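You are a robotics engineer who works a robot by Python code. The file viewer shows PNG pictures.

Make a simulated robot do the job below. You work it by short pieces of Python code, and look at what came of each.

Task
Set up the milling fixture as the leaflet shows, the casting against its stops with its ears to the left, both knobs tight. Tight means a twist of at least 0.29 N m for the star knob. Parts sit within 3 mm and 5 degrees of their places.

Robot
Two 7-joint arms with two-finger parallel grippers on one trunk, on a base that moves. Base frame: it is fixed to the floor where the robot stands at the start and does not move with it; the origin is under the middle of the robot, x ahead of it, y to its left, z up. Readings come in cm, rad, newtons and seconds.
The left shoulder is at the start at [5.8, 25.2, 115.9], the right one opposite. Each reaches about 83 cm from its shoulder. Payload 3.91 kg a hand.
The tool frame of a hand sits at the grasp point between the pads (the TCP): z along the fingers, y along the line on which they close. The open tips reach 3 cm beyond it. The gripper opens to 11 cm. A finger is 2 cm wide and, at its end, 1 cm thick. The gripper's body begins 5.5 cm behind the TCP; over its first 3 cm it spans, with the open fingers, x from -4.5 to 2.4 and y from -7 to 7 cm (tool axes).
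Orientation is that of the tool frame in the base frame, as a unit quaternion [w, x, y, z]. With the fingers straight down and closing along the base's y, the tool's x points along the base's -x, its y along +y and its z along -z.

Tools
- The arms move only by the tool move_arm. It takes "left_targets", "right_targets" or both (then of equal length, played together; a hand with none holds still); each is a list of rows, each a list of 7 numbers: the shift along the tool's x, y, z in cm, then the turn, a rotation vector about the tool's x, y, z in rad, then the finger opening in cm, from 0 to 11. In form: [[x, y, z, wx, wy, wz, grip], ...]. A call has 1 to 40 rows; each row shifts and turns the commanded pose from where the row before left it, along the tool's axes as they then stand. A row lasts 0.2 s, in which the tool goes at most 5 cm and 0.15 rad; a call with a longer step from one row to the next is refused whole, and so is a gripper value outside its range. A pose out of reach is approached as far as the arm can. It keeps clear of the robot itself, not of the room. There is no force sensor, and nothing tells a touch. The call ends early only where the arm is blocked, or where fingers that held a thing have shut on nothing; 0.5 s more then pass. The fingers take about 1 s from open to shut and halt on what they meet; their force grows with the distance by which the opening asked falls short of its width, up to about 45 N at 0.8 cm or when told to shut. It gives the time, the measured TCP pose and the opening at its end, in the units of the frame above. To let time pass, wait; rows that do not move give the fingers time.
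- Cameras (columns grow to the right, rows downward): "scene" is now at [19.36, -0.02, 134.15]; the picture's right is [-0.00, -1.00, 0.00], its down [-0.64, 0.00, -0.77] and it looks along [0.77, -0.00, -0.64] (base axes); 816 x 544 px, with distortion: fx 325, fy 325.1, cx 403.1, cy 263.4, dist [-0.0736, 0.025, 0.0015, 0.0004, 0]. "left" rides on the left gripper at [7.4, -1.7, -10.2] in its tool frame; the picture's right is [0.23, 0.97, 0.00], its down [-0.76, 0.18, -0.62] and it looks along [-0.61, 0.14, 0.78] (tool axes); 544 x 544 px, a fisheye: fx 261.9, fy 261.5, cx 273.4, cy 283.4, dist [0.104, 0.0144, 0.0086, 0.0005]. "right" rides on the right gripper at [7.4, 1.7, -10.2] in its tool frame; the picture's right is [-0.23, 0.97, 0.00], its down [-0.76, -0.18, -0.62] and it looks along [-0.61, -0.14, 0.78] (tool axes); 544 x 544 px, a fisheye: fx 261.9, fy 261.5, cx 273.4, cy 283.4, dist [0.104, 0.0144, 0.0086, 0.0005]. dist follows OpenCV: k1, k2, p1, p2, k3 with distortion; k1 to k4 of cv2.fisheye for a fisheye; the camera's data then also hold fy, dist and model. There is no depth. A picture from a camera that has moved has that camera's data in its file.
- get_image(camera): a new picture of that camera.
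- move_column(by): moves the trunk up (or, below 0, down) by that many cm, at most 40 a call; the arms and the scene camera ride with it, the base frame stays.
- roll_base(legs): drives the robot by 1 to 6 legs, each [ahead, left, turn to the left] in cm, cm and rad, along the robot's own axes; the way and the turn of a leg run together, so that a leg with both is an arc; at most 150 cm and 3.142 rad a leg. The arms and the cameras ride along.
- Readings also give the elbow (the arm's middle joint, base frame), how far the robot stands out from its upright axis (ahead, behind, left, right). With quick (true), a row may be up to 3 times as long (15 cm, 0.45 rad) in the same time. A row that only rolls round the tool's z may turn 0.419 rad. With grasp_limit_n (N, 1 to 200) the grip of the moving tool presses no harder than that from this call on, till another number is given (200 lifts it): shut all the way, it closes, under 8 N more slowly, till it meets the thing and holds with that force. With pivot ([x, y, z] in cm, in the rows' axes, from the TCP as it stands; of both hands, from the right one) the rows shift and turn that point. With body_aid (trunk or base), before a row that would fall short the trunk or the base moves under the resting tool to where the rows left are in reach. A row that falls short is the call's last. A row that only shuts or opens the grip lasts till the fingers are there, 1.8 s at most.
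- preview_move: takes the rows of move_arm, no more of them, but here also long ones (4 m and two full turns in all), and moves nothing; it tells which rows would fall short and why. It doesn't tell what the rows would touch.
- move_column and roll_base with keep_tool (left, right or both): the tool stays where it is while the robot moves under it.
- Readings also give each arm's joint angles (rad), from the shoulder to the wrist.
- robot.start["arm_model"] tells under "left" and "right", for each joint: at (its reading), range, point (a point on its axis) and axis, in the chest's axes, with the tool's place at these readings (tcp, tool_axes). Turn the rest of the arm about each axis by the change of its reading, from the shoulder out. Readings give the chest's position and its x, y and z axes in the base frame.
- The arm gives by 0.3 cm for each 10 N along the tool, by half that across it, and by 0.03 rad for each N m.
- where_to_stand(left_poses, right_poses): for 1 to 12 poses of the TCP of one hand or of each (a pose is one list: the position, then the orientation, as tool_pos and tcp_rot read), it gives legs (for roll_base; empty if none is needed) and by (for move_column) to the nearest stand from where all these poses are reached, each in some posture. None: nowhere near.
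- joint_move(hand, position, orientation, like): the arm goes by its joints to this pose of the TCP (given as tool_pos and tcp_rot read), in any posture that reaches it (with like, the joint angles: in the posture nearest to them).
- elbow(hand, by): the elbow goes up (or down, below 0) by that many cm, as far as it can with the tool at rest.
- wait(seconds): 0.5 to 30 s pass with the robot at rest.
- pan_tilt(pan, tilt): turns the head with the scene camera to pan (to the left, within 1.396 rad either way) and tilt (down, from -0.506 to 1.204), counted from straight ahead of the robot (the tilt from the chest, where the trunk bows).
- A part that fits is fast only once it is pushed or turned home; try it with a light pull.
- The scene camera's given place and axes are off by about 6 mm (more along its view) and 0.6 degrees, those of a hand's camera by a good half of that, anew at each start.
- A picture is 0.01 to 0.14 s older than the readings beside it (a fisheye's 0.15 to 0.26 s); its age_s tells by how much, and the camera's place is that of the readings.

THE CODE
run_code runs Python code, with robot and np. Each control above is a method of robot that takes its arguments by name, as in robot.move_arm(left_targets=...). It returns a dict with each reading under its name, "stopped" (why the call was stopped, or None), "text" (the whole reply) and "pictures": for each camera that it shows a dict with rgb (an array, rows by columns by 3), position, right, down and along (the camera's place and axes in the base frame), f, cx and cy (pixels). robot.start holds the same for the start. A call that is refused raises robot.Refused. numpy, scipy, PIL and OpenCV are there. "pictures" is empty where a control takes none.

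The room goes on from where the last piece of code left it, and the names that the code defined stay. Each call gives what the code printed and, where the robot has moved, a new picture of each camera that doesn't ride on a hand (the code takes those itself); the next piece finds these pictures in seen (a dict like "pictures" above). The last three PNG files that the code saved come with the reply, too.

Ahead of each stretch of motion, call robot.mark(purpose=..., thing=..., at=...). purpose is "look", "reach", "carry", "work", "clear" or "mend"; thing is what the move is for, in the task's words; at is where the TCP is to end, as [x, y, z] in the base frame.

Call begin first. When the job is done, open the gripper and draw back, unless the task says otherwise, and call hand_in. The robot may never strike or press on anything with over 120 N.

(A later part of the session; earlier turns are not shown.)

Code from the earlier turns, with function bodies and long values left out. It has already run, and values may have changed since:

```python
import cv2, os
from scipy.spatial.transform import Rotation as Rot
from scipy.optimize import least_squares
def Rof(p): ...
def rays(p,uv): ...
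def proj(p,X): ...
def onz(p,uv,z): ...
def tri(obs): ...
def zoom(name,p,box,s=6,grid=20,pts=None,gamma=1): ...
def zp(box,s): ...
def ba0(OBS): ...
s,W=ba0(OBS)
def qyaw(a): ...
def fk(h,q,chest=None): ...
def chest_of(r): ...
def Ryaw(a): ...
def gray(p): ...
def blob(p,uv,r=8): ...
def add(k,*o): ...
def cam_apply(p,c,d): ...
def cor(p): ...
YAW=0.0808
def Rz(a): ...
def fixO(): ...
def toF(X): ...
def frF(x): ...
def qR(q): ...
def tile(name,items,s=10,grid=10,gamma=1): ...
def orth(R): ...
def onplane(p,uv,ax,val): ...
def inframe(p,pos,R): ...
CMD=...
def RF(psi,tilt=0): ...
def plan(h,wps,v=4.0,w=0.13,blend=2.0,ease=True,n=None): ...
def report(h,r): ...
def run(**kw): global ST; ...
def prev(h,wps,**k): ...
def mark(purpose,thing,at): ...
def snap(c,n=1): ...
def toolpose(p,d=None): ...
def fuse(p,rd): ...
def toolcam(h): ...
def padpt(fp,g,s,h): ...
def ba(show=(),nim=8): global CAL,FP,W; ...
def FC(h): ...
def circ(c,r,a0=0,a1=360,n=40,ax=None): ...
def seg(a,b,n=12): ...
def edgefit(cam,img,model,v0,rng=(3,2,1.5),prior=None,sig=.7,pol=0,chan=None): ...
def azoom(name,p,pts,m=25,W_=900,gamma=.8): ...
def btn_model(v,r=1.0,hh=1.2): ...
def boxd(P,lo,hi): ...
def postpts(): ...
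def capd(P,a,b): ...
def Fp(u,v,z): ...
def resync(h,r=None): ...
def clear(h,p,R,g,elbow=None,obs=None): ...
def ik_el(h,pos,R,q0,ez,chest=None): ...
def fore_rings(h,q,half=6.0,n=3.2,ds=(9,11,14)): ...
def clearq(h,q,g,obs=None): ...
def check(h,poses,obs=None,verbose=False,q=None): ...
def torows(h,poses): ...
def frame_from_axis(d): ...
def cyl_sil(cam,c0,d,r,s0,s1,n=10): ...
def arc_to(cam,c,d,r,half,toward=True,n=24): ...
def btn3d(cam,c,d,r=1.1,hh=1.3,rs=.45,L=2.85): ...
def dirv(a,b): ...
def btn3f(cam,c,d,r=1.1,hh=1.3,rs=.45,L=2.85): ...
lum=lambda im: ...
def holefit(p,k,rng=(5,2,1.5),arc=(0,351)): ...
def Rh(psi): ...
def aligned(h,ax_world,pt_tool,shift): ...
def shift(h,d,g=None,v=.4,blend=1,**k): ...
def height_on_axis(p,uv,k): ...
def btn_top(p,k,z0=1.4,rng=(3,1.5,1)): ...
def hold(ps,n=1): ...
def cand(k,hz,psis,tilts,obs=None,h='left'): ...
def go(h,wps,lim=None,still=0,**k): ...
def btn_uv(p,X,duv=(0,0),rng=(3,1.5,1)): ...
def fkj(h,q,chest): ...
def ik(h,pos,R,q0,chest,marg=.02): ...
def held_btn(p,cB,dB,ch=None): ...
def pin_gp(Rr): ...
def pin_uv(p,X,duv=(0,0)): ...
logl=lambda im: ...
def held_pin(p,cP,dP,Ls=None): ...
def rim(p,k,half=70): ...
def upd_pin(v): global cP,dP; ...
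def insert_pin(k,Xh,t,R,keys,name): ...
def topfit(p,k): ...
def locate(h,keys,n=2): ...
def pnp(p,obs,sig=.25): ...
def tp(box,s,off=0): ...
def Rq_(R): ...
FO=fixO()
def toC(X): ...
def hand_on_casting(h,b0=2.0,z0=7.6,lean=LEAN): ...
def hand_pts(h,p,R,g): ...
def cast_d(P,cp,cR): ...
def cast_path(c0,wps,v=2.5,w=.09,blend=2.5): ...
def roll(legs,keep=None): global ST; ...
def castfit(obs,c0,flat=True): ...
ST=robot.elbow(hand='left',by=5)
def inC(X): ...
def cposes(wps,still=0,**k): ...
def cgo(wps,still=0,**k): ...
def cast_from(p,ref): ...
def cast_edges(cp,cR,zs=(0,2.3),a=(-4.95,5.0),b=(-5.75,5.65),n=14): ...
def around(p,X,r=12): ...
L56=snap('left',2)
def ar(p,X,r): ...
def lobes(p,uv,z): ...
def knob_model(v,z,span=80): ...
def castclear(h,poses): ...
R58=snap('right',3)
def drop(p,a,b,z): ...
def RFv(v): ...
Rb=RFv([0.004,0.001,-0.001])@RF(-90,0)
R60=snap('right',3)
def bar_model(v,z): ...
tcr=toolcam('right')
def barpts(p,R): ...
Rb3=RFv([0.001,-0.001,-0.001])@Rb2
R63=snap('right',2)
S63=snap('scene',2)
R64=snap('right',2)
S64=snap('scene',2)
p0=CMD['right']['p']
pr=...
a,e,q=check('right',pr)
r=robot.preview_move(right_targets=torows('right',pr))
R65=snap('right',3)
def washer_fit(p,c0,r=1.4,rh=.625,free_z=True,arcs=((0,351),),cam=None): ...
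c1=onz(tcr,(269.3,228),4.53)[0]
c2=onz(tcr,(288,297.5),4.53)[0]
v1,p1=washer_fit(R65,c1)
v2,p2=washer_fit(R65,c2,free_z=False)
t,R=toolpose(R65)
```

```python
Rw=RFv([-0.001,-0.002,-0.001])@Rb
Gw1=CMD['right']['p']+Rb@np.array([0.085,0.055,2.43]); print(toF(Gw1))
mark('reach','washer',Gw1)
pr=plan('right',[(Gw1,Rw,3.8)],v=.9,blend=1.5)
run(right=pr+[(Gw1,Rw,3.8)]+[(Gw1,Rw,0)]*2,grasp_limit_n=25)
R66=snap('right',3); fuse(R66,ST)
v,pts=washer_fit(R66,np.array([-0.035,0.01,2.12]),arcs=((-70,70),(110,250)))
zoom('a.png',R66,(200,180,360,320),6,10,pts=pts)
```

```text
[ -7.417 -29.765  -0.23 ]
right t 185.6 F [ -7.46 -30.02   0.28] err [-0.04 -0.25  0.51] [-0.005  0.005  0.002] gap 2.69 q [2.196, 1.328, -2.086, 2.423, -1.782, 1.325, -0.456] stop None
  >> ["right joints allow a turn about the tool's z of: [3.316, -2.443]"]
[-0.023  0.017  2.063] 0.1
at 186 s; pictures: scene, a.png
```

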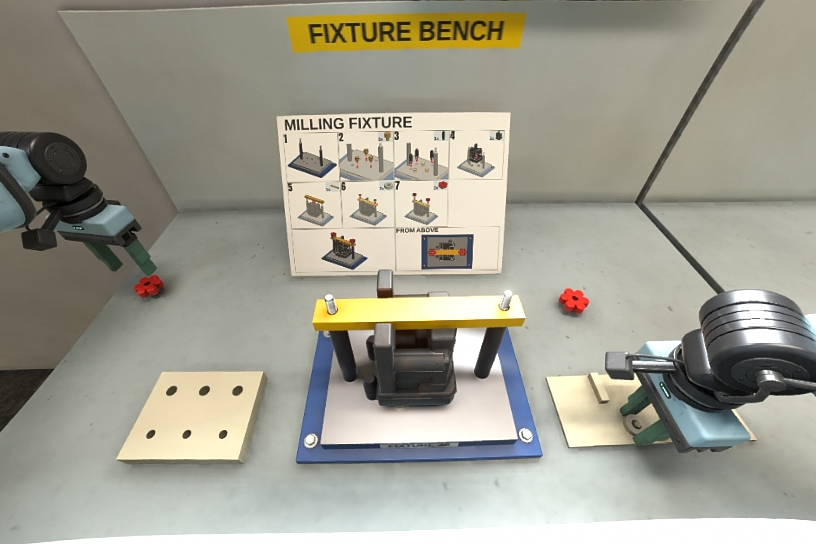

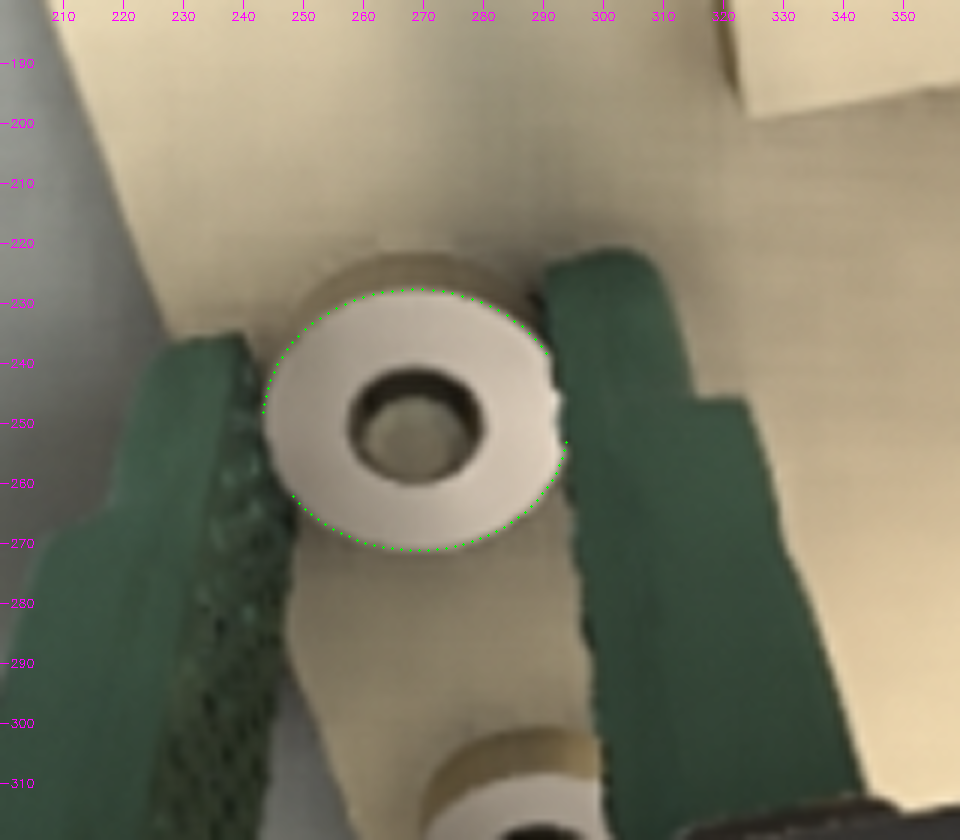

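```python
pr=plan('right',[(Gw1+[0,0,3.5],Rw,0,1.4),(Fp(-6.5,-26,14),Rw,0),(Fp(-3,-17,24),Rb3,0),(Fp(0.12,7,24.6),Rb3,0),(Fp(0.12,9.2,23.8),Rb3,0,2)],v=3.6)
a,e,q=check('right',pr); print(castclear('right',pr)); print(np.round([toF(p) for p,_,_ in pr[:4]],2))
r=robot.preview_move(right_targets=torows('right',pr)); print(r['text'])
assert a>2 and 'every row is in reach' in r['text']
mark('carry','washer',pr[-1][0]); run(right=hold(pr,2))
R67=snap('right',3); fuse(R67,ST); S67=snap('scene',3)
v,pts=washer_fit(R67,np.array([-0.035,0.01,2.12]),arcs=((-70,70),(110,250)))
zoom('a.png',R67,(190,150,360,320),6,10,pts=np.vstack([pts,proj(cor(R67),circ(W['studL'],.42))]))
```

```text
20 rows; min clear {'body': 11.3, 'bump': 13.0, 'fing': 3.0, 'cam': 7.3, 'brk': 10.1, 'disc': 13.9, 'wrist': 15.5, 'fore': 17.0} ikerr 0.0 q [ 2.53  0.03 -1.68  1.56 -1.03  1.5  -0.08] elbow [ 60. -28. 133.]
[15.2 15.2 15.1 14.6 13.9 13.8 14.3 14.8 15.9 14.6 12.9 10.7  8.6  7.6  7.3  5.9  5.9  5.9  6.1  6.2]
[[ -7.42 -29.77   0.12]
 [ -7.42 -29.77   1.1 ]
 [ -7.4  -29.7    2.56]
 [ -7.27 -29.18   4.79]]
every row is in reach
right t 190.1 F [ 0.12  9.34 24.03] err [-0.    0.14  0.23] [-0.004  0.001  0.004] gap 2.69 q [2.55, 0.017, -1.691, 1.539, -1.011, 1.494, -0.099] stop None
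  >> ["right joints allow a turn about the tool's z of: [2.094, -2.967]"]
[0.406 0.163 1.457] 0.24
at 190 s; pictures: scene, a.png
```

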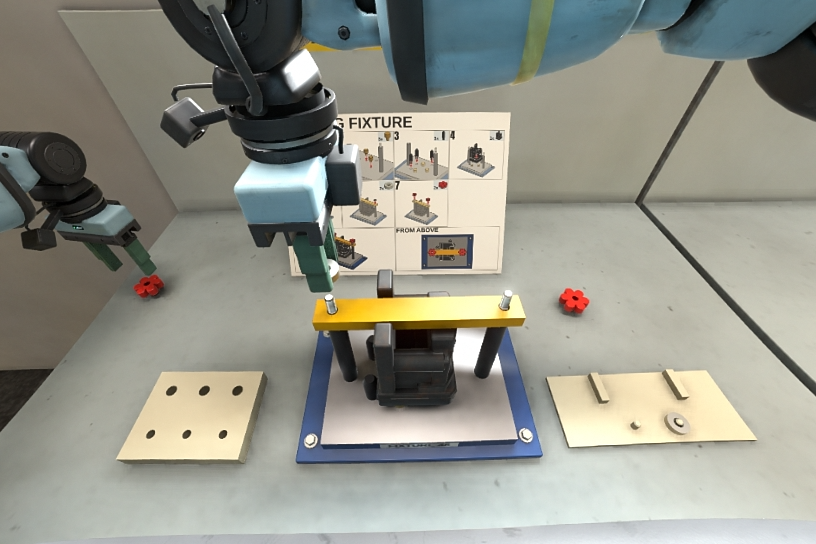

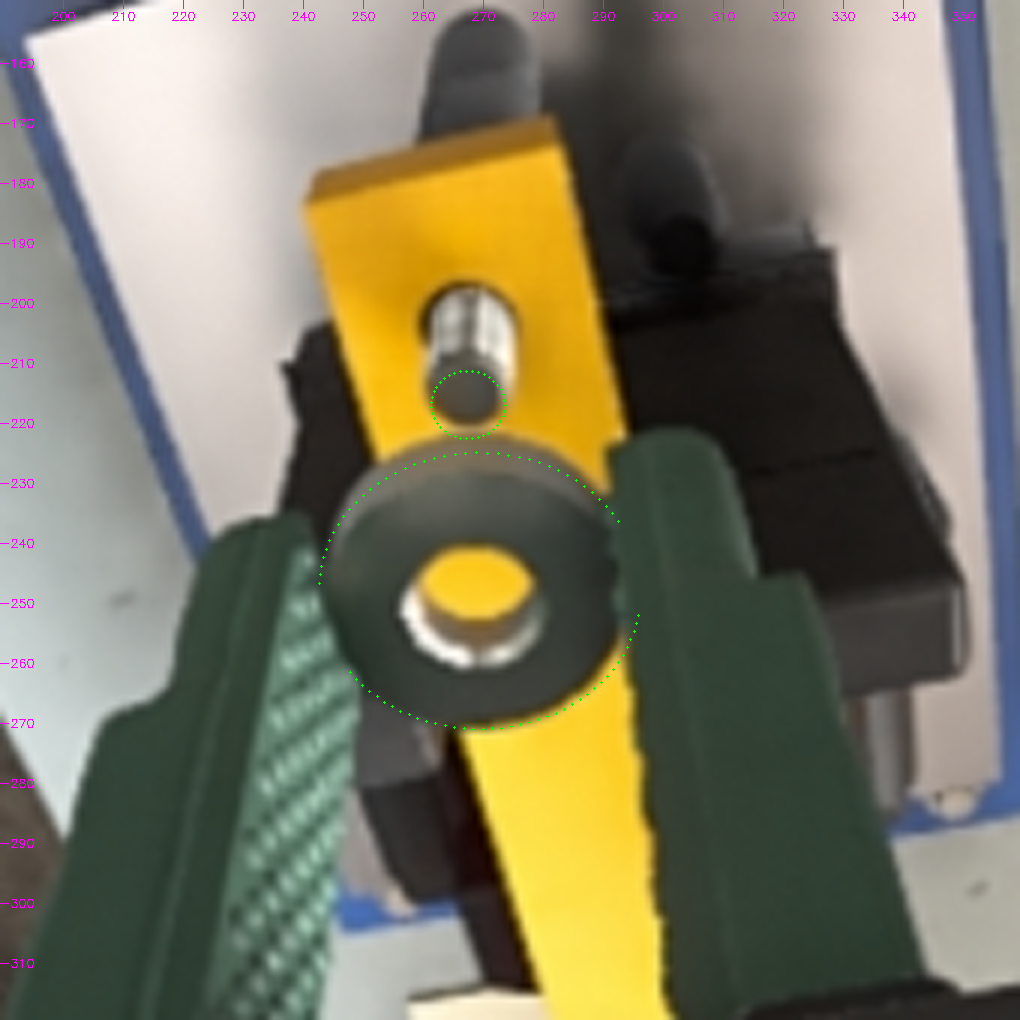

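```python
kr=['pFL','pBL','pBR','bFL','bBL','bFR','studL']
tile('a.png',[around(R67,W[k],9) for k in kr],10,5,.8)
print([np.round(proj(cor(R67),W[k])[0],1) for k in kr])
```

```text
[array([193.9, 156.6]), array([342. , 121.3]), array([355.4, 280. ]), array([179.7, 132.3]), array([345.2,  90.2]), array([247.1, 305.6]), array([267.5, 217.1])]
at 190 s; pictures: a.png
```

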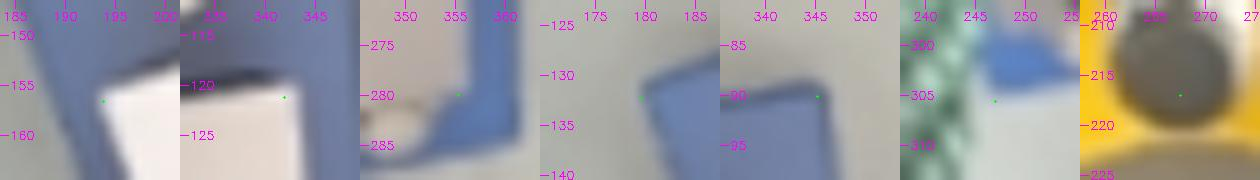

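```python
pnp(R67,[('pFL',(193.4,155.4)),('pBL',(343.2,120)),('pBR',(356.3,279.3)),('bFL',(179.3,130.8)),('bBL',(346.3,88.7)),('bFR',(246.7,305.1)),('studL',(267.4,215.1))],.3)
t,R=toolpose(R67); print(toF(t),'act-cmd',(t-CMD['right']['p'])@Rz(YAW),Rot.from_matrix(R@RF(-90).T).as_rotvec()@Rz(YAW))
st=onz(cor(R67),(267.4,215.1),W['studL'][2])[0]; wb=t+R@np.array([-0.045,0.012,2.9]); d=st-wb; print('stud',toF(st),'washer bottom',toF(wb),d@Rz(YAW))
P1=CMD['right']['p']+d   # washer bottom at the stud's top
print(toF(P1))
assert np.linalg.norm(d[:2])<.6
mark('carry','washer',P1-[0,0,2.3])
go('right',[(P1+[0,0,1.2],None,0,1.0),(P1+[0,0,-.6],None,0,.6)],blend=1.2,still=1)
R68=snap('right',2); fuse(R68,ST); S68=snap('scene',2)
tile('a.png',[(R68,(220,190,320,290)),(S68,(280,250,380,350))],7,10)
```

```text
pnp [-0.019 -0.163 -0.118 -0.001  0.001  0.001] [ 0.3 -0.2 -0.5 -0.2 -0.4  0.3  0.2  0.  -0.3 -0.1  0.4  0.   0.2  0.2]
[ 0.076  9.181 23.966] act-cmd [-0.044 -0.019  0.166] [-0.001  0.003  0.002]
stud [ 0.007  9.489 17.762] washer bottom [ 0.079  9.135 21.066] [-0.071  0.354 -3.305]
[ 0.049  9.554 20.495]
right t 191.9 F [-0.03  9.46 20.17] err [-0.07 -0.09  0.27] [-0.002  0.003  0.004] gap 2.69 q [2.496, 0.01, -1.731, 1.592, -1.066, 1.424, -0.063] stop None
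  >> ["right joints allow a turn about the tool's z of: [2.269, -2.967]"]
at 192 s; pictures: scene, a.png
```

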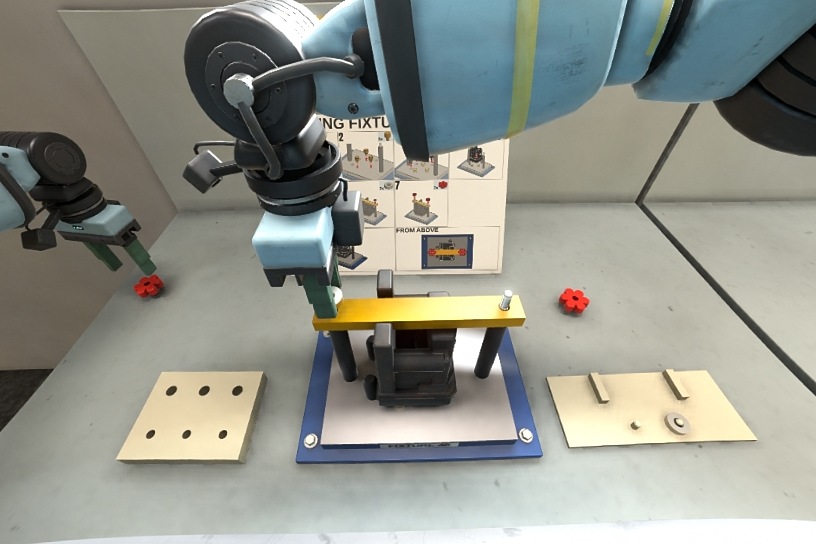

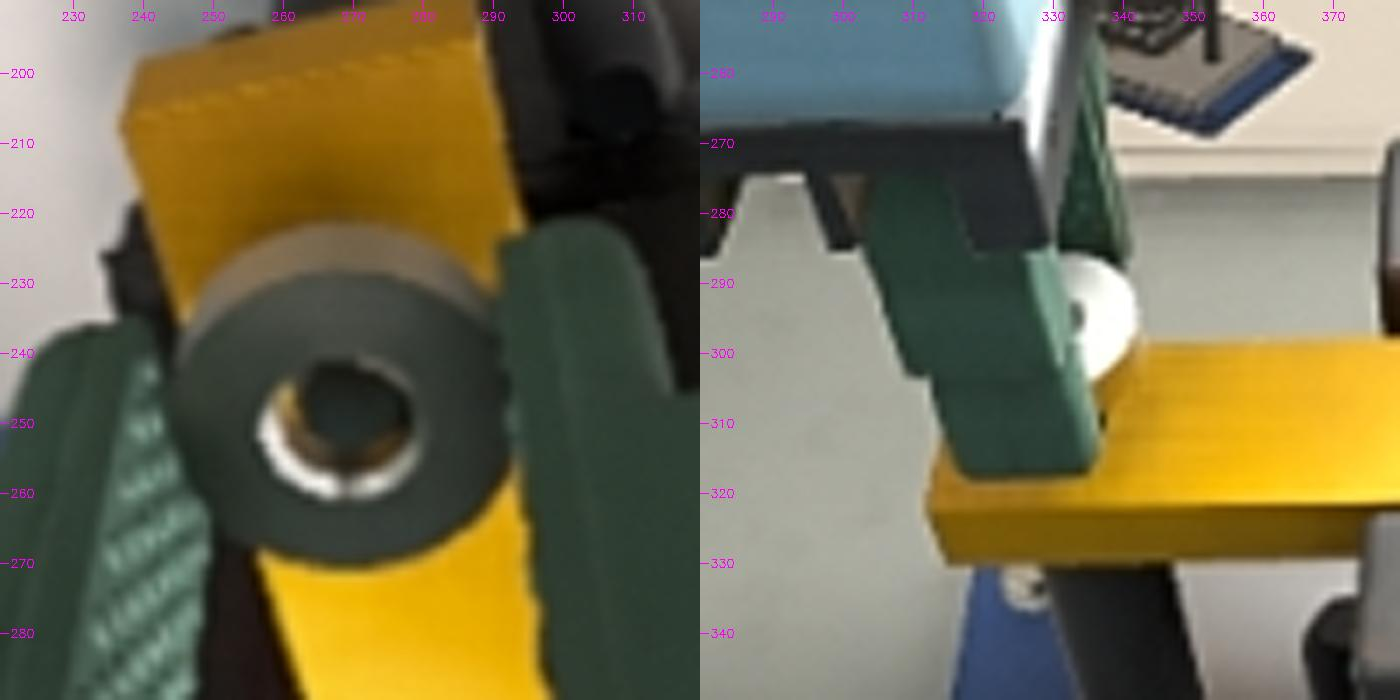

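```python
s=onz(tcr,(270,248),2.33)[0]; print(s)
P1b=P1+Rz(YAW)@np.array([0.06,0,0])
go('right',[(P1b+[0,0,-2.45],None,0,.6)],blend=1.2,still=1)
R69=snap('right',2); fuse(R69,ST)
p0=CMD['right']['p']
mark('clear','washer',p0+[0,0,4.2])
run(right=[(p0+[0,0,.1],Rb3,3.9)]*2+[(p0+[0,0,z],Rb3,4.3) for z in (.3,1.3,3,4.2)])
R70=snap('right',2); fuse(R70,ST)
Hw2=Gw1+Rz(YAW)@np.array([-0.005,-5.97,2.0])
pr=plan('right',[(Fp(-1.5,4,23),Rw,4.3),(Fp(-6,-16,22.5),Rw,4.3),(Fp(-7.3,-33.5,9),Rw,4.3),(Hw2,Rw,4.3,3)],v=4.2)
a,e,q=check('right',pr); print(castclear('right',pr))
r=robot.preview_move(right_targets=torows('right',pr+[(Hw2-[0,0,2],Rw,4.3)])); print(r['text'])
assert a>1.2 and 'every row is in reach' in r['text']
mark('reach','washer',pr[-1][0]); run(right=hold(pr,2))
R71=snap('right',3); fuse(R71,ST); S71=snap('scene',3)
v1,p1=washer_fit(R71,np.array([-.03,0,4.1]))
tile('a.png',[(R69,(220,190,320,290)),(R70,(220,170,320,270)),(R71,(220,180,320,280),p1)],5,10)
zoom('b.png',S71,(290,260,550,360),6,10)
```

```text
[-0.025  0.079  2.33 ]
right t 193.2 F [ 0.09  9.6  18.57] err [-0.02  0.05  0.52] [-0.002 -0.     0.001] gap 2.69 q [2.471, 0.009, -1.751, 1.607, -1.093, 1.396, -0.051] stop None
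  >> ["right joints allow a turn about the tool's z of: [2.443, -2.967]"]
right t 195.3 F [ 0.04  9.56 22.35] err [-0.07  0.    0.1 ] [-0.005  0.002  0.001] gap 4.32 q [2.517, 0.009, -1.695, 1.552, -1.044, 1.477, -0.08] stop None
  >> ["right joints allow a turn about the tool's z of: [2.094, -2.967]"]
17 rows; min clear {'body': 9.9, 'bump': 11.7, 'fing': 1.6, 'cam': 8.5, 'brk': 11.6, 'disc': 12.5, 'wrist': 17.7, 'fore': 18.7} ikerr 0.0 q [ 2.28  1.53 -2.09  2.37 -1.73  1.4  -0.71] elbow [ 38. -65. 116.]
[ 4.7  4.1  4.3  5.5  6.1  7.3  9.9 12.5 15.1 14.8 15.2 16.5 18.3 19.5 20.3 20.9 21.1]
every row is in reach
right t 199.3 F [ -7.47 -35.8    2.05] err [-0.05 -0.06  0.28] [-0.003  0.004  0.002] gap 4.32 q [2.21, 1.527, -2.0, 2.37, -1.717, 1.417, -0.712] stop None
  >> ["right joints allow a turn about the tool's z of: [3.665, -2.269]"]
[-0.198 -0.063  4.028] 0.09
at 199 s; pictures: scene, a.png, b.png
```

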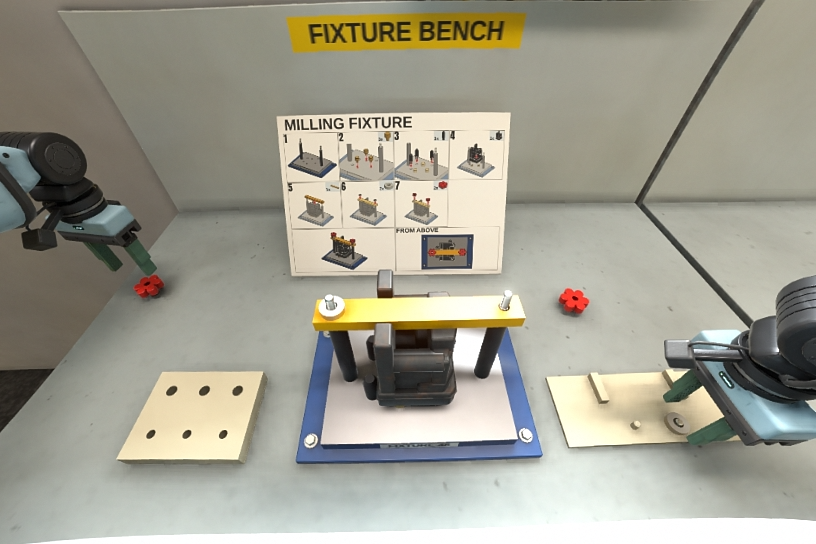

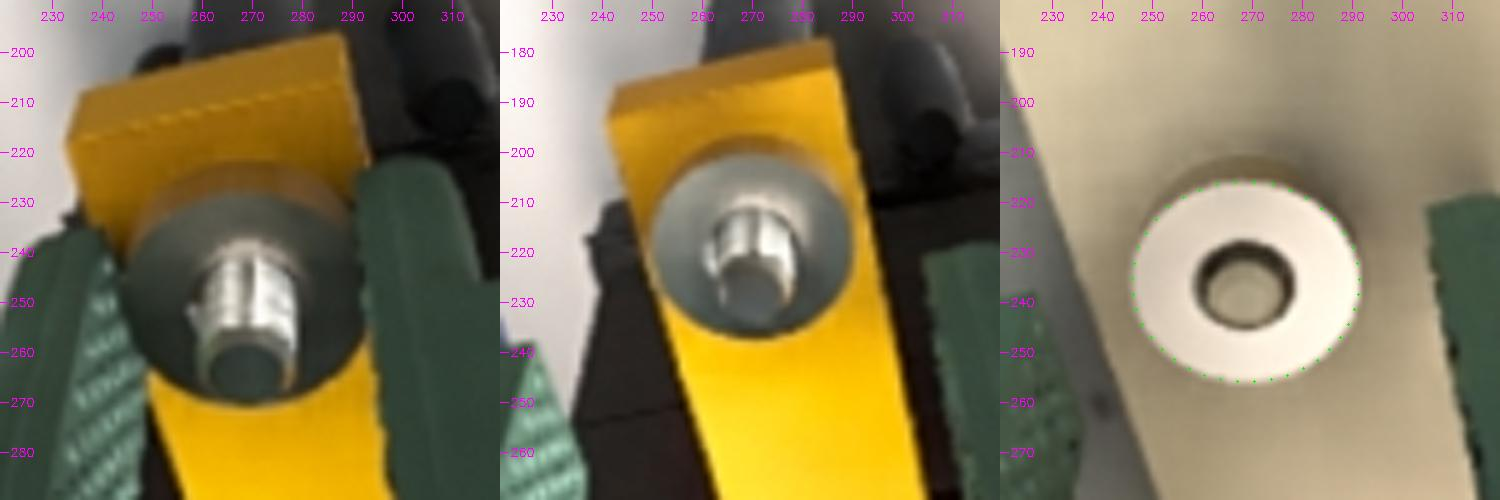

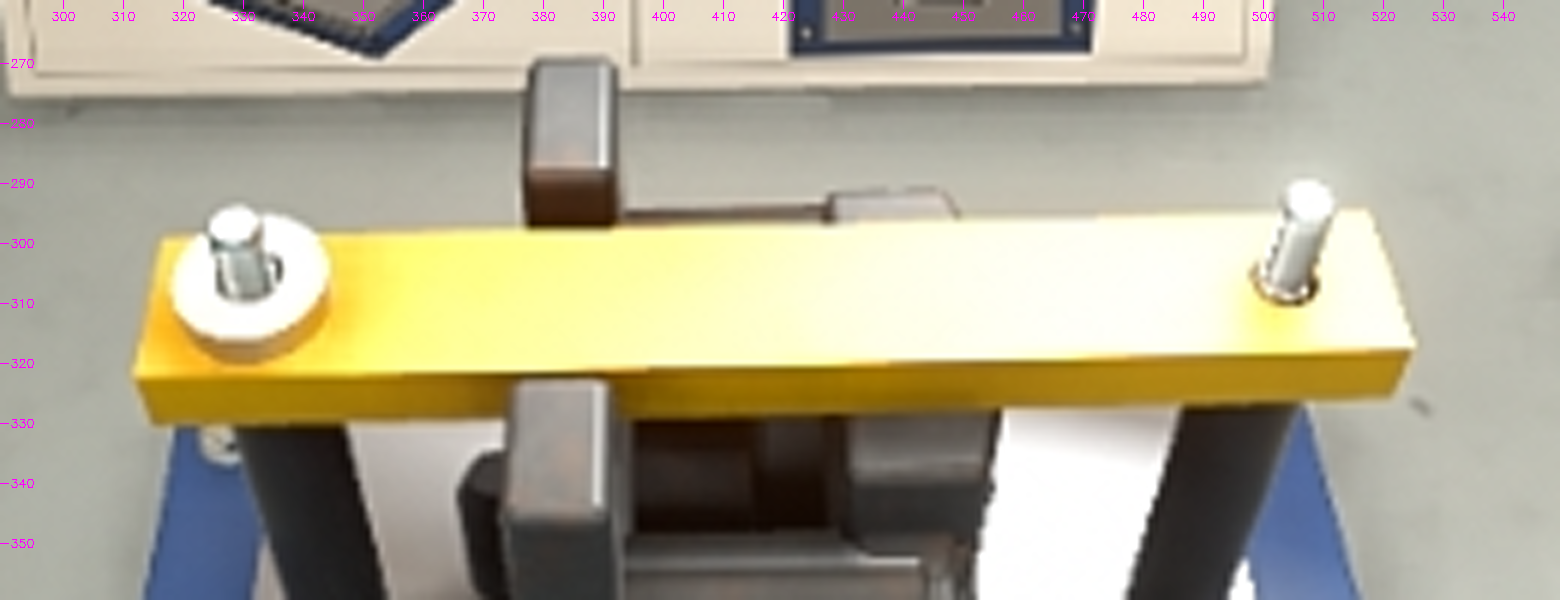

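```python
Gw2=CMD['right']['p']+Rw@np.array([-0.195,-0.08,1.95]); print(toF(Gw2))
mark('reach','washer',Gw2)
pr=plan('right',[(Gw2,Rw,3.8)],v=.9,blend=1.5)
run(right=pr+[(Gw2,Rw,3.8)]+[(Gw2,Rw,0)]*2,grasp_limit_n=25)
R72=snap('right',3); fuse(R72,ST)
VW,pts=washer_fit(R72,np.array([-0.035,0.01,2.12]),arcs=((-70,70),(110,250)))
assert 2.55<ST['right_gap']<2.85 if 'right_gap' in ST else True
assert abs(VW[0])<.25 and abs(VW[2]-2.1)<.25
pr=plan('right',[(Gw2+[0,0,3.5],Rw,0,1.4),(Fp(-6.3,-29,14),Rw,0),(Fp(-2.5,-19,24.3),Rb3,0),(Fp(0.12,-11.5,24.7),Rb3,0),(Fp(0.12,-9.7,23.8),Rb3,0,2)],v=3.6)
a,e,q=check('right',pr); print(castclear('right',pr))
r=robot.preview_move(right_targets=torows('right',pr)); print(r['text'])
assert a>2 and 'every row is in reach' in r['text']
mark('carry','washer',pr[-1][0]); run(right=hold(pr,2))
R73=snap('right',3); fuse(R73,ST); S73=snap('scene',3)
tile('a.png',[(R72,(220,190,320,290),pts),(R73,(220,190,320,290),proj(cor(R73),circ(W['studR'],.42)))],8,10)
kr=['pFR','pBR','bFR','bBR','pFL','studL','studR']
tile('b.png',[around(R73,W[k],9) for k in kr],10,5,.8)
print([np.round(proj(cor(R73),W[k])[0],1) for k in kr])
zoom('c.png',R73,(0,0,544,400),2,40,gamma=.7)
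```

```text
[ -7.501 -35.924  -0.18 ]
right t 201.3 F [ -7.41 -36.03   0.1 ] err [ 0.09 -0.11  0.28] [-0.003  0.006  0.005] gap 2.67 q [2.162, 1.518, -2.023, 2.354, -1.766, 1.367, -0.71] stop None
  >> ["right joints allow a turn about the tool's z of: [3.665, -2.269]"]
[-0.001  0.014  2.1  ] 0.1
16 rows; min clear {'body': 11.3, 'bump': 13.0, 'fing': 3.0, 'cam': 9.7, 'brk': 12.7, 'disc': 13.9, 'wrist': 19.1, 'fore': 19.9} ikerr 0.0 q [ 2.51  0.59 -1.66  1.98 -1.1   1.58 -0.18] elbow [ 58. -46. 130.]
[21.3 21.3 21.2 20.4 18.9 17.7 17.  16.7 16.8 17.5 16.3 14.4 12.1 10.   8.8  8.4]
every row is in reach
right t 205.0 F [ 0.12 -9.63 24.07] err [0.   0.07 0.27] [-0.005  0.005  0.004] gap 2.67 q [2.581, 0.576, -1.733, 1.972, -1.054, 1.539, -0.216] stop None
  >> ["right joints allow a turn about the tool's z of: [3.316, -2.967]"]
[array([209.5, 198.3]), array([347.4, 167.7]), array([211.7, 216.1]), array([356.3, 185.3]), array([139. ,  -1.1]), array([ 172.7, -117.9]), array([266.3, 216.1])]
at 205 s; pictures: scene, a.png, b.png, c.png
```

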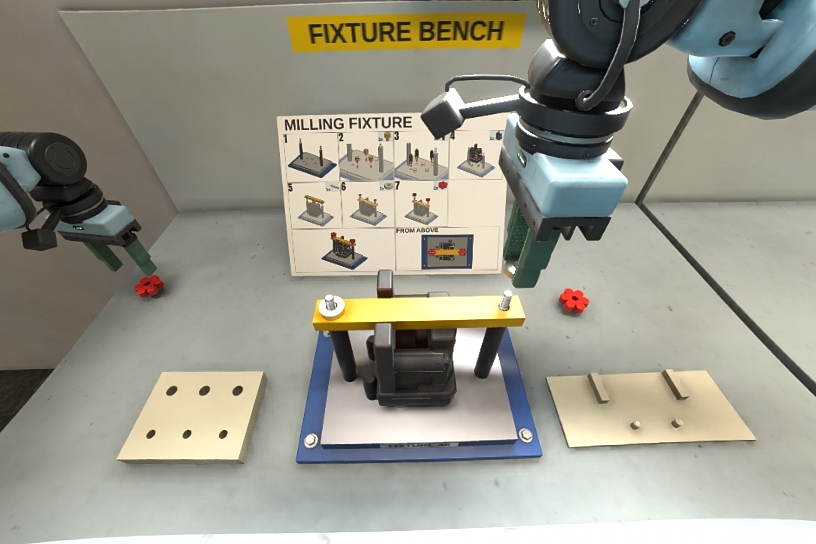

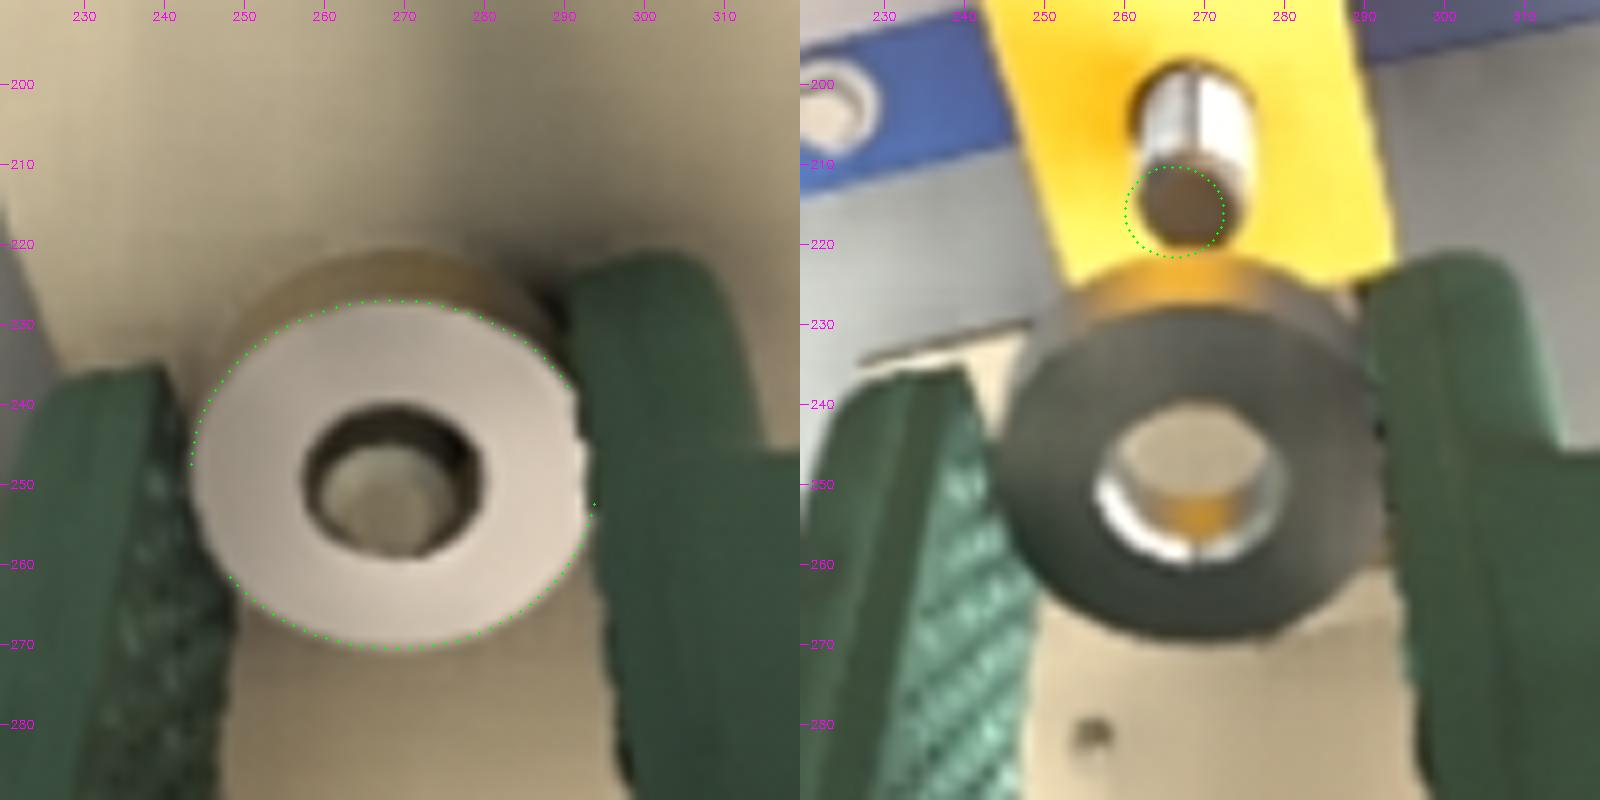

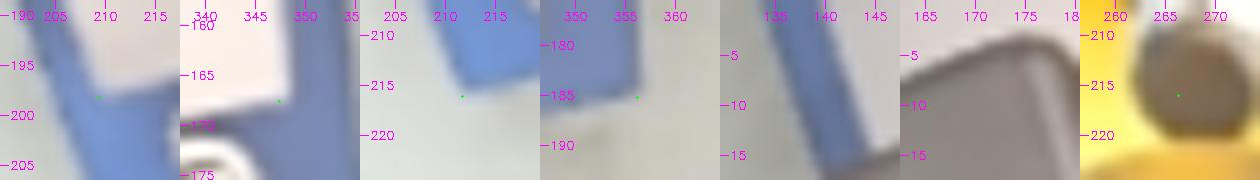

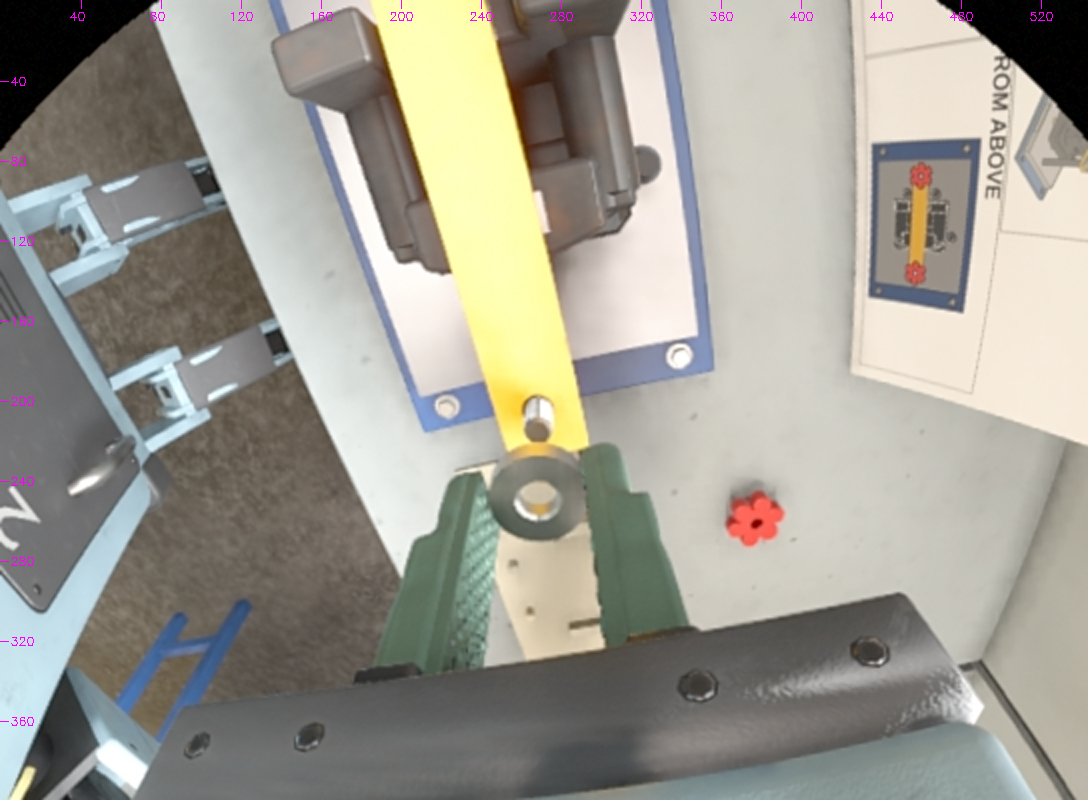

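```python
pnp(R73,[('pFR',(209.8,198.4)),('pBR',(348.4,167.3)),('bFR',(212,216)),('bBR',(356.7,185)),('studR',(268.1,215.5))],.3)
t,R=toolpose(R73); print(toF(t),'act-cmd',(t-CMD['right']['p'])@Rz(YAW),Rot.from_matrix(R@RF(-90).T).as_rotvec()@Rz(YAW))
st=onz(cor(R73),(268.1,215.5),W['studR'][2])[0]; wb=t+R@np.array([-0.01,0.012,2.9]); d=st-wb; print('stud',toF(st),'washer bottom',toF(wb),d@Rz(YAW))
P2=CMD['right']['p']+d+Rz(YAW)@np.array([0.04,0.03,0])
print(toF(P2))
assert np.linalg.norm(d[:2])<.6
mark('carry','washer',P2-[0,0,2.3])
go('right',[(P2+[0,0,1.2],None,0,1.0),(P2+[0,0,-.6],None,0,.6)],blend=1.2,still=1)
R74=snap('right',2); fuse(R74,ST); S74=snap('scene',2)
tile('a.png',[(R74,(220,190,320,290)),(S74,(460,250,560,350))],7,10)
```

```text
pnp [-0.124 -0.034 -0.027  0.    -0.001 -0.   ] [ 0.2 -0.3 -0.3  0.1  0.2 -0.   0.2  0.1 -0.3  0.1]
[ 0.037 -9.698 24.014] act-cmd [-0.083  0.002  0.214] [-0.     0.003  0.   ]
stud [ 0.002 -9.451 17.754] washer bottom [ 0.04  -9.709 21.114] [-0.038  0.258 -3.359]
[ 0.122 -9.412 20.441]
right t 206.8 F [ 0.11 -9.49 20.04] err [-0.02 -0.08  0.2 ] [-0.005  0.005  0.004] gap 2.67 q [2.517, 0.574, -1.768, 2.025, -1.134, 1.473, -0.18] stop None
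  >> ["right joints allow a turn about the tool's z of: [3.316, -2.967]"]
at 207 s; pictures: scene, a.png
```

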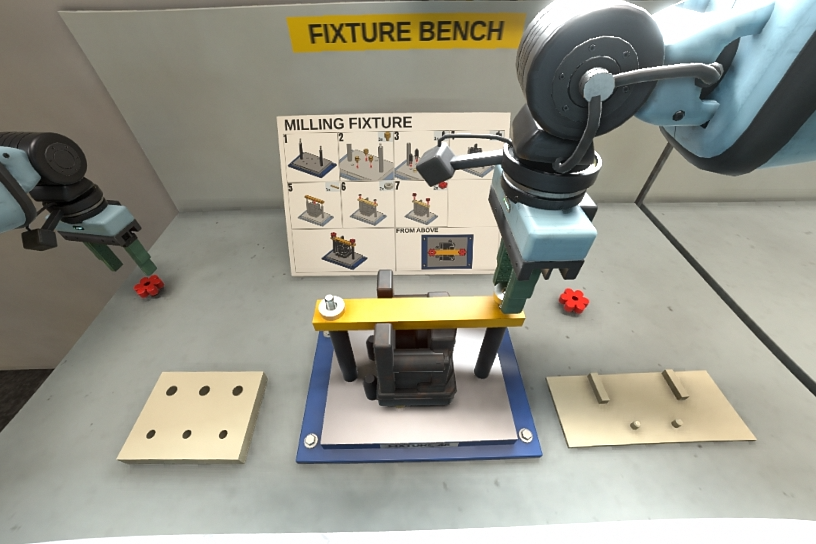

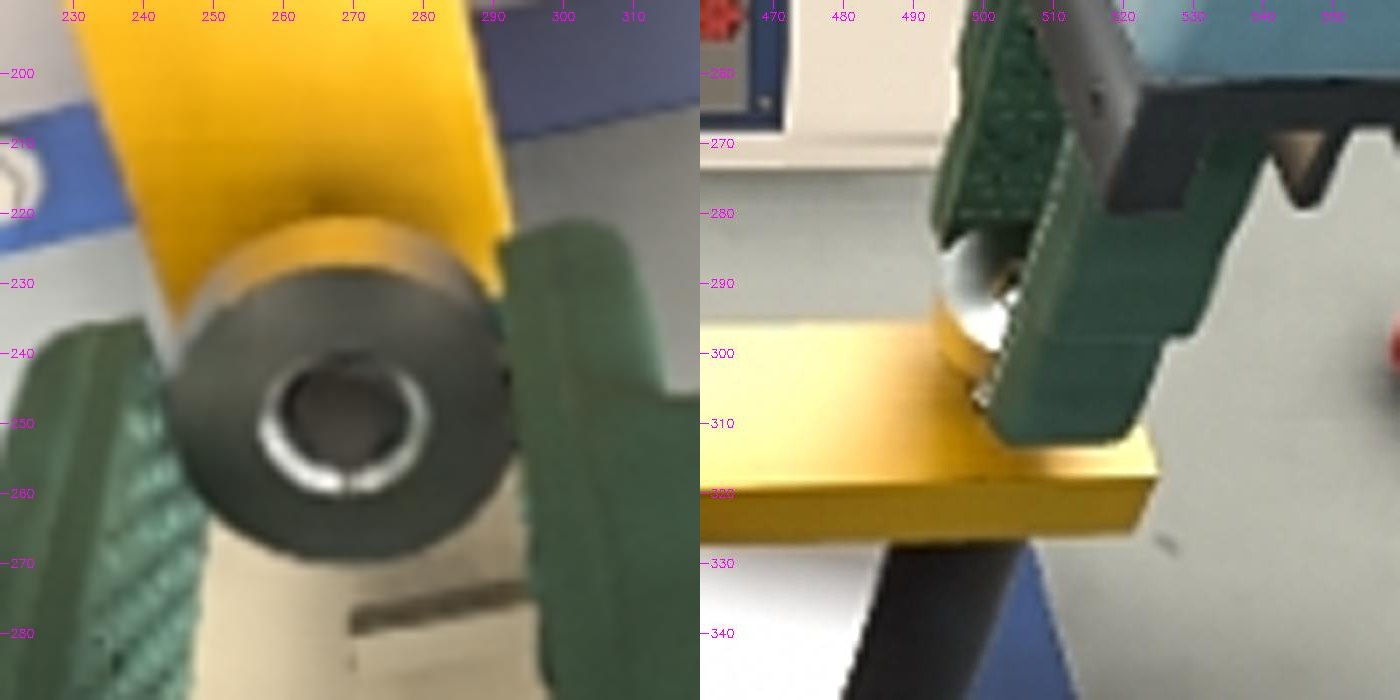

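```python
go('right',[(P2+[0,0,-2.35],None,0,.6)],blend=1.2,still=1)
R75=snap('right',2); fuse(R75,ST)
p0=CMD['right']['p']
mark('clear','washer',p0+[0,0,4.2])
run(right=[(p0+[0,0,.1],Rb3,3.9)]*2+[(p0+[0,0,z],Rb3,g) for z,g in ((.3,4.3),(1.3,4.8),(3,5.4),(4.2,6))])
R76=snap('right',2); fuse(R76,ST)
Rk=RFv([0.004,-0.003,-0.002])@RF(-46.7,0)
pr=plan('right',[(Fp(5,-18,22),RF(-78),6.6),(Fp(12.8,-28,10),RF(-52),6.6),(Fp(13.87,-28.95,4.6),Rk,6.6,3)],v=3.6)
a,e,q=check('right',pr); print(castclear('right',pr))
r=robot.preview_move(right_targets=torows('right',pr)); print(r['text'])
assert a>1.2 and 'every row is in reach' in r['text']
mark('reach','star knob',pr[-1][0]); run(right=hold(pr,2))
R77=snap('right',3); fuse(R77,ST); L77=snap('left',3); fuse(L77,ST); S77=snap('scene',3)
tile('a.png',[(L77,(190,160,350,290)),(R77,(190,160,350,290))],5,10)
zoom('b.png',S77,(290,260,620,360),5,10)
```

```text
right t 208.1 F [ 0.2  -9.4  18.39] err [0.08 0.01 0.3 ] [-0.005  0.005  0.004] gap 2.67 q [2.505, 0.572, -1.801, 2.044, -1.162, 1.436, -0.171] stop None
  >> ["right joints allow a turn about the tool's z of: [3.491, -2.967]"]
right t 209.9 F [ 0.17 -9.36 22.58] err [0.04 0.06 0.29] [-0.005  0.005  0.004] gap 6.0 q [2.553, 0.571, -1.74, 1.991, -1.084, 1.515, -0.197] stop None
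  >> ["right joints allow a turn about the tool's z of: [3.316, -2.967]"]
12 rows; min clear {'body': 9.7, 'bump': 11.6, 'fing': 1.5, 'cam': 8.7, 'brk': 11.7, 'disc': 12.4, 'wrist': 17.6, 'fore': 19.1} ikerr 0.0 q [ 2.16  0.88 -1.9   1.64 -1.48  1.36 -1.58] elbow [ 57. -54. 119.]
[ 7.4  8.8 11.3 13.5 15.3 14.4 13.9 14.1 14.7 15.1 15.3 15.4]
every row is in reach
right t 212.8 F [ 13.92 -28.91   5.04] err [0.05 0.04 0.44] [-0.009 -0.004  0.004] gap 6.61 q [2.169, 0.871, -1.895, 1.639, -1.478, 1.372, -1.581] stop None
  >> ["right joints allow a turn about the tool's z of: [4.538, -1.396]"]
at 213 s; pictures: scene, a.png, b.png
```

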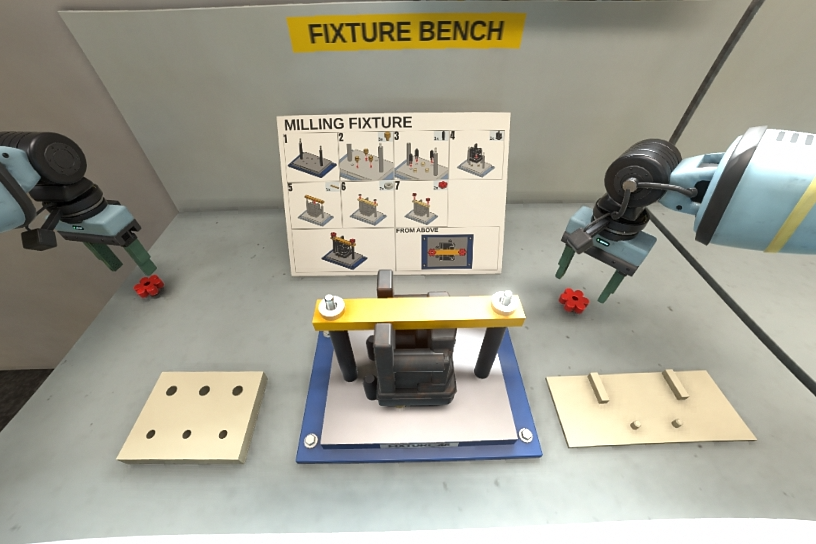

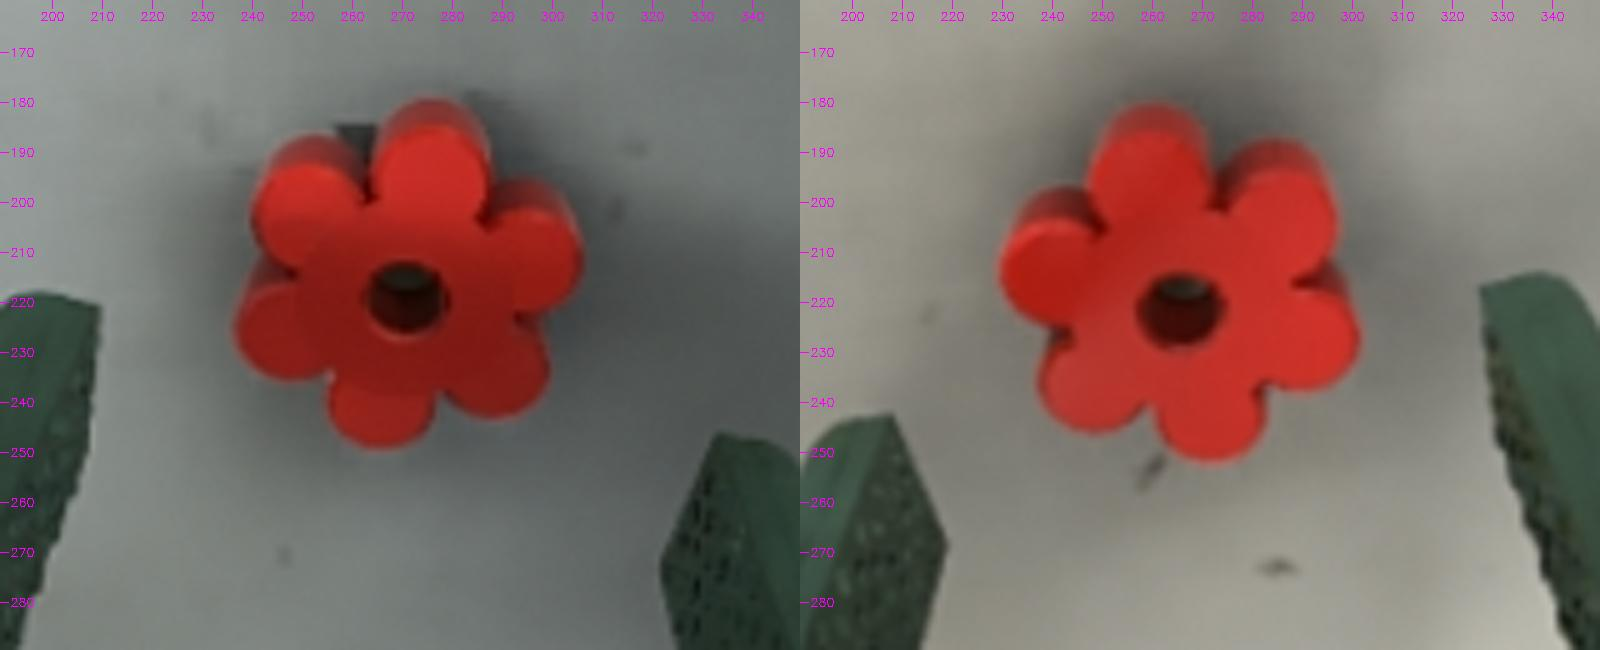

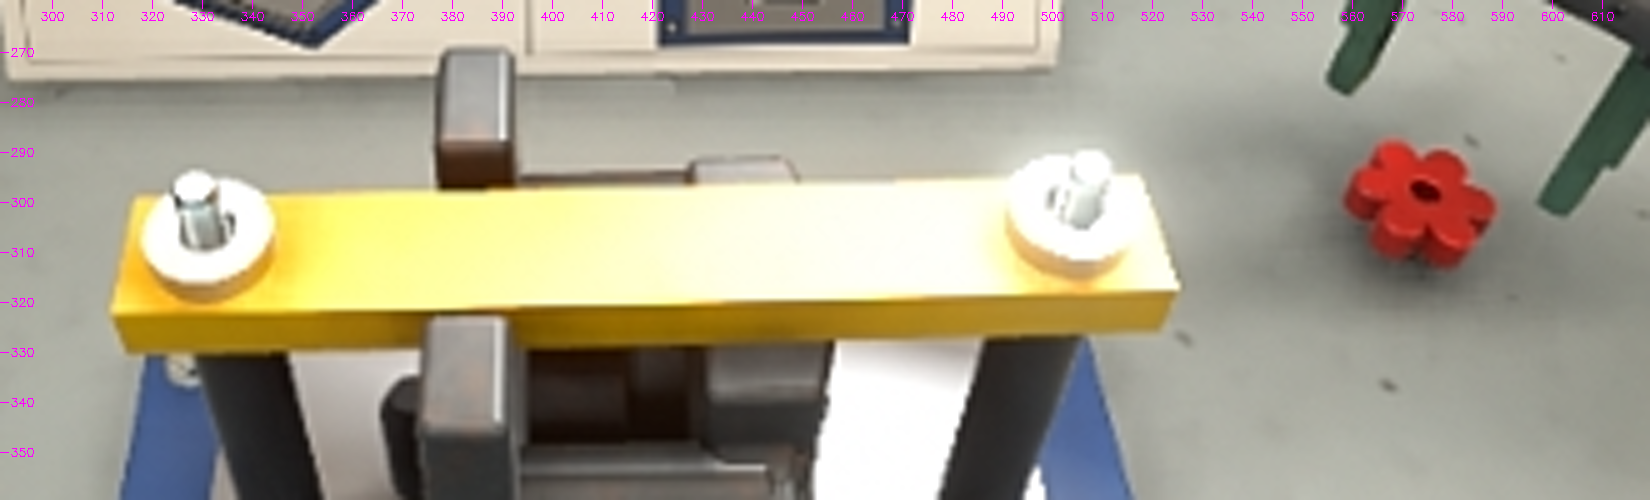

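```python
TC={'left':toolcam('left'),'right':toolcam('right')}
KV={}
for h,p,u,k in (('left',L77,(270.7,219.3),'knobL'),('right',R77,(265.8,221.6),'knobR')):
    t,R=toolpose(p); z=float((R.T@(W[k]-t))[2]); c=onz(TC[h],u,z)[0]
    v,e,pts=edgefit(TC[h],p['rgb'],lambda v:knob_model(v[:5],z)+[circ([v[0],v[1],z],v[5],0,351)],np.r_[c[:2],0,1.65,.8,.58],rng=(2.5,1.5,1.0))
    print(h,toF(t),'z',z,np.round(v,3),e,'pred',R.T@(W[k]-t)); KV[h]=(v,z,pts)
def dropt(h,a,b,z):
    X=onz(TC[h],a,z)[0]; s=least_squares(lambda d:proj(TC[h],X+[0,0,d[0]])[0]-b,[1.]); return s.x,s.fun
print(dropt('left',(276,184.6),(276,179.2),KV['left'][1]),dropt('right',(260,185.7),(260,180.2),KV['right'][1]))
print(drop(L56,(30,200),(33,193.7),W['knobR'][2]))
print(onz(TC['left'],(256,184.7),KV['left'][1]+2.6))
tile('a.png',[(L77,(225,170,315,260),KV['left'][2]),(R77,(220,170,310,260),KV['right'][2])],9,10,.7)
tile('b.png',[(R60,(490,70,544,180)),(R58,(440,65,530,160)),(L56,(15,180,70,235))],8,10,.5)
```

```text
left [19.311 51.338  6.259] z 6.937575929592593 [-0.196 -0.023 -0.018  1.689  0.782  0.536] 0.09520724231291468 pred [-0.028  0.042  6.938]
right [ 13.895 -28.913   5.027] z 5.8543383140149805 [ 0.061 -0.202  0.006  1.695  0.79   0.529] 0.11968762847435378 pred [ 0.002 -0.217  5.854]
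(array([1.225]), array([-0.143,  0.004])) (array([1.199]), array([0.729, 0.099]))
(array([ 11.12, -29.02,  -0.83]), array([0.968]), array([0.921, 0.644]))
[[ 1.125 -1.464  9.538]]
at 213 s; pictures: a.png, b.png
```

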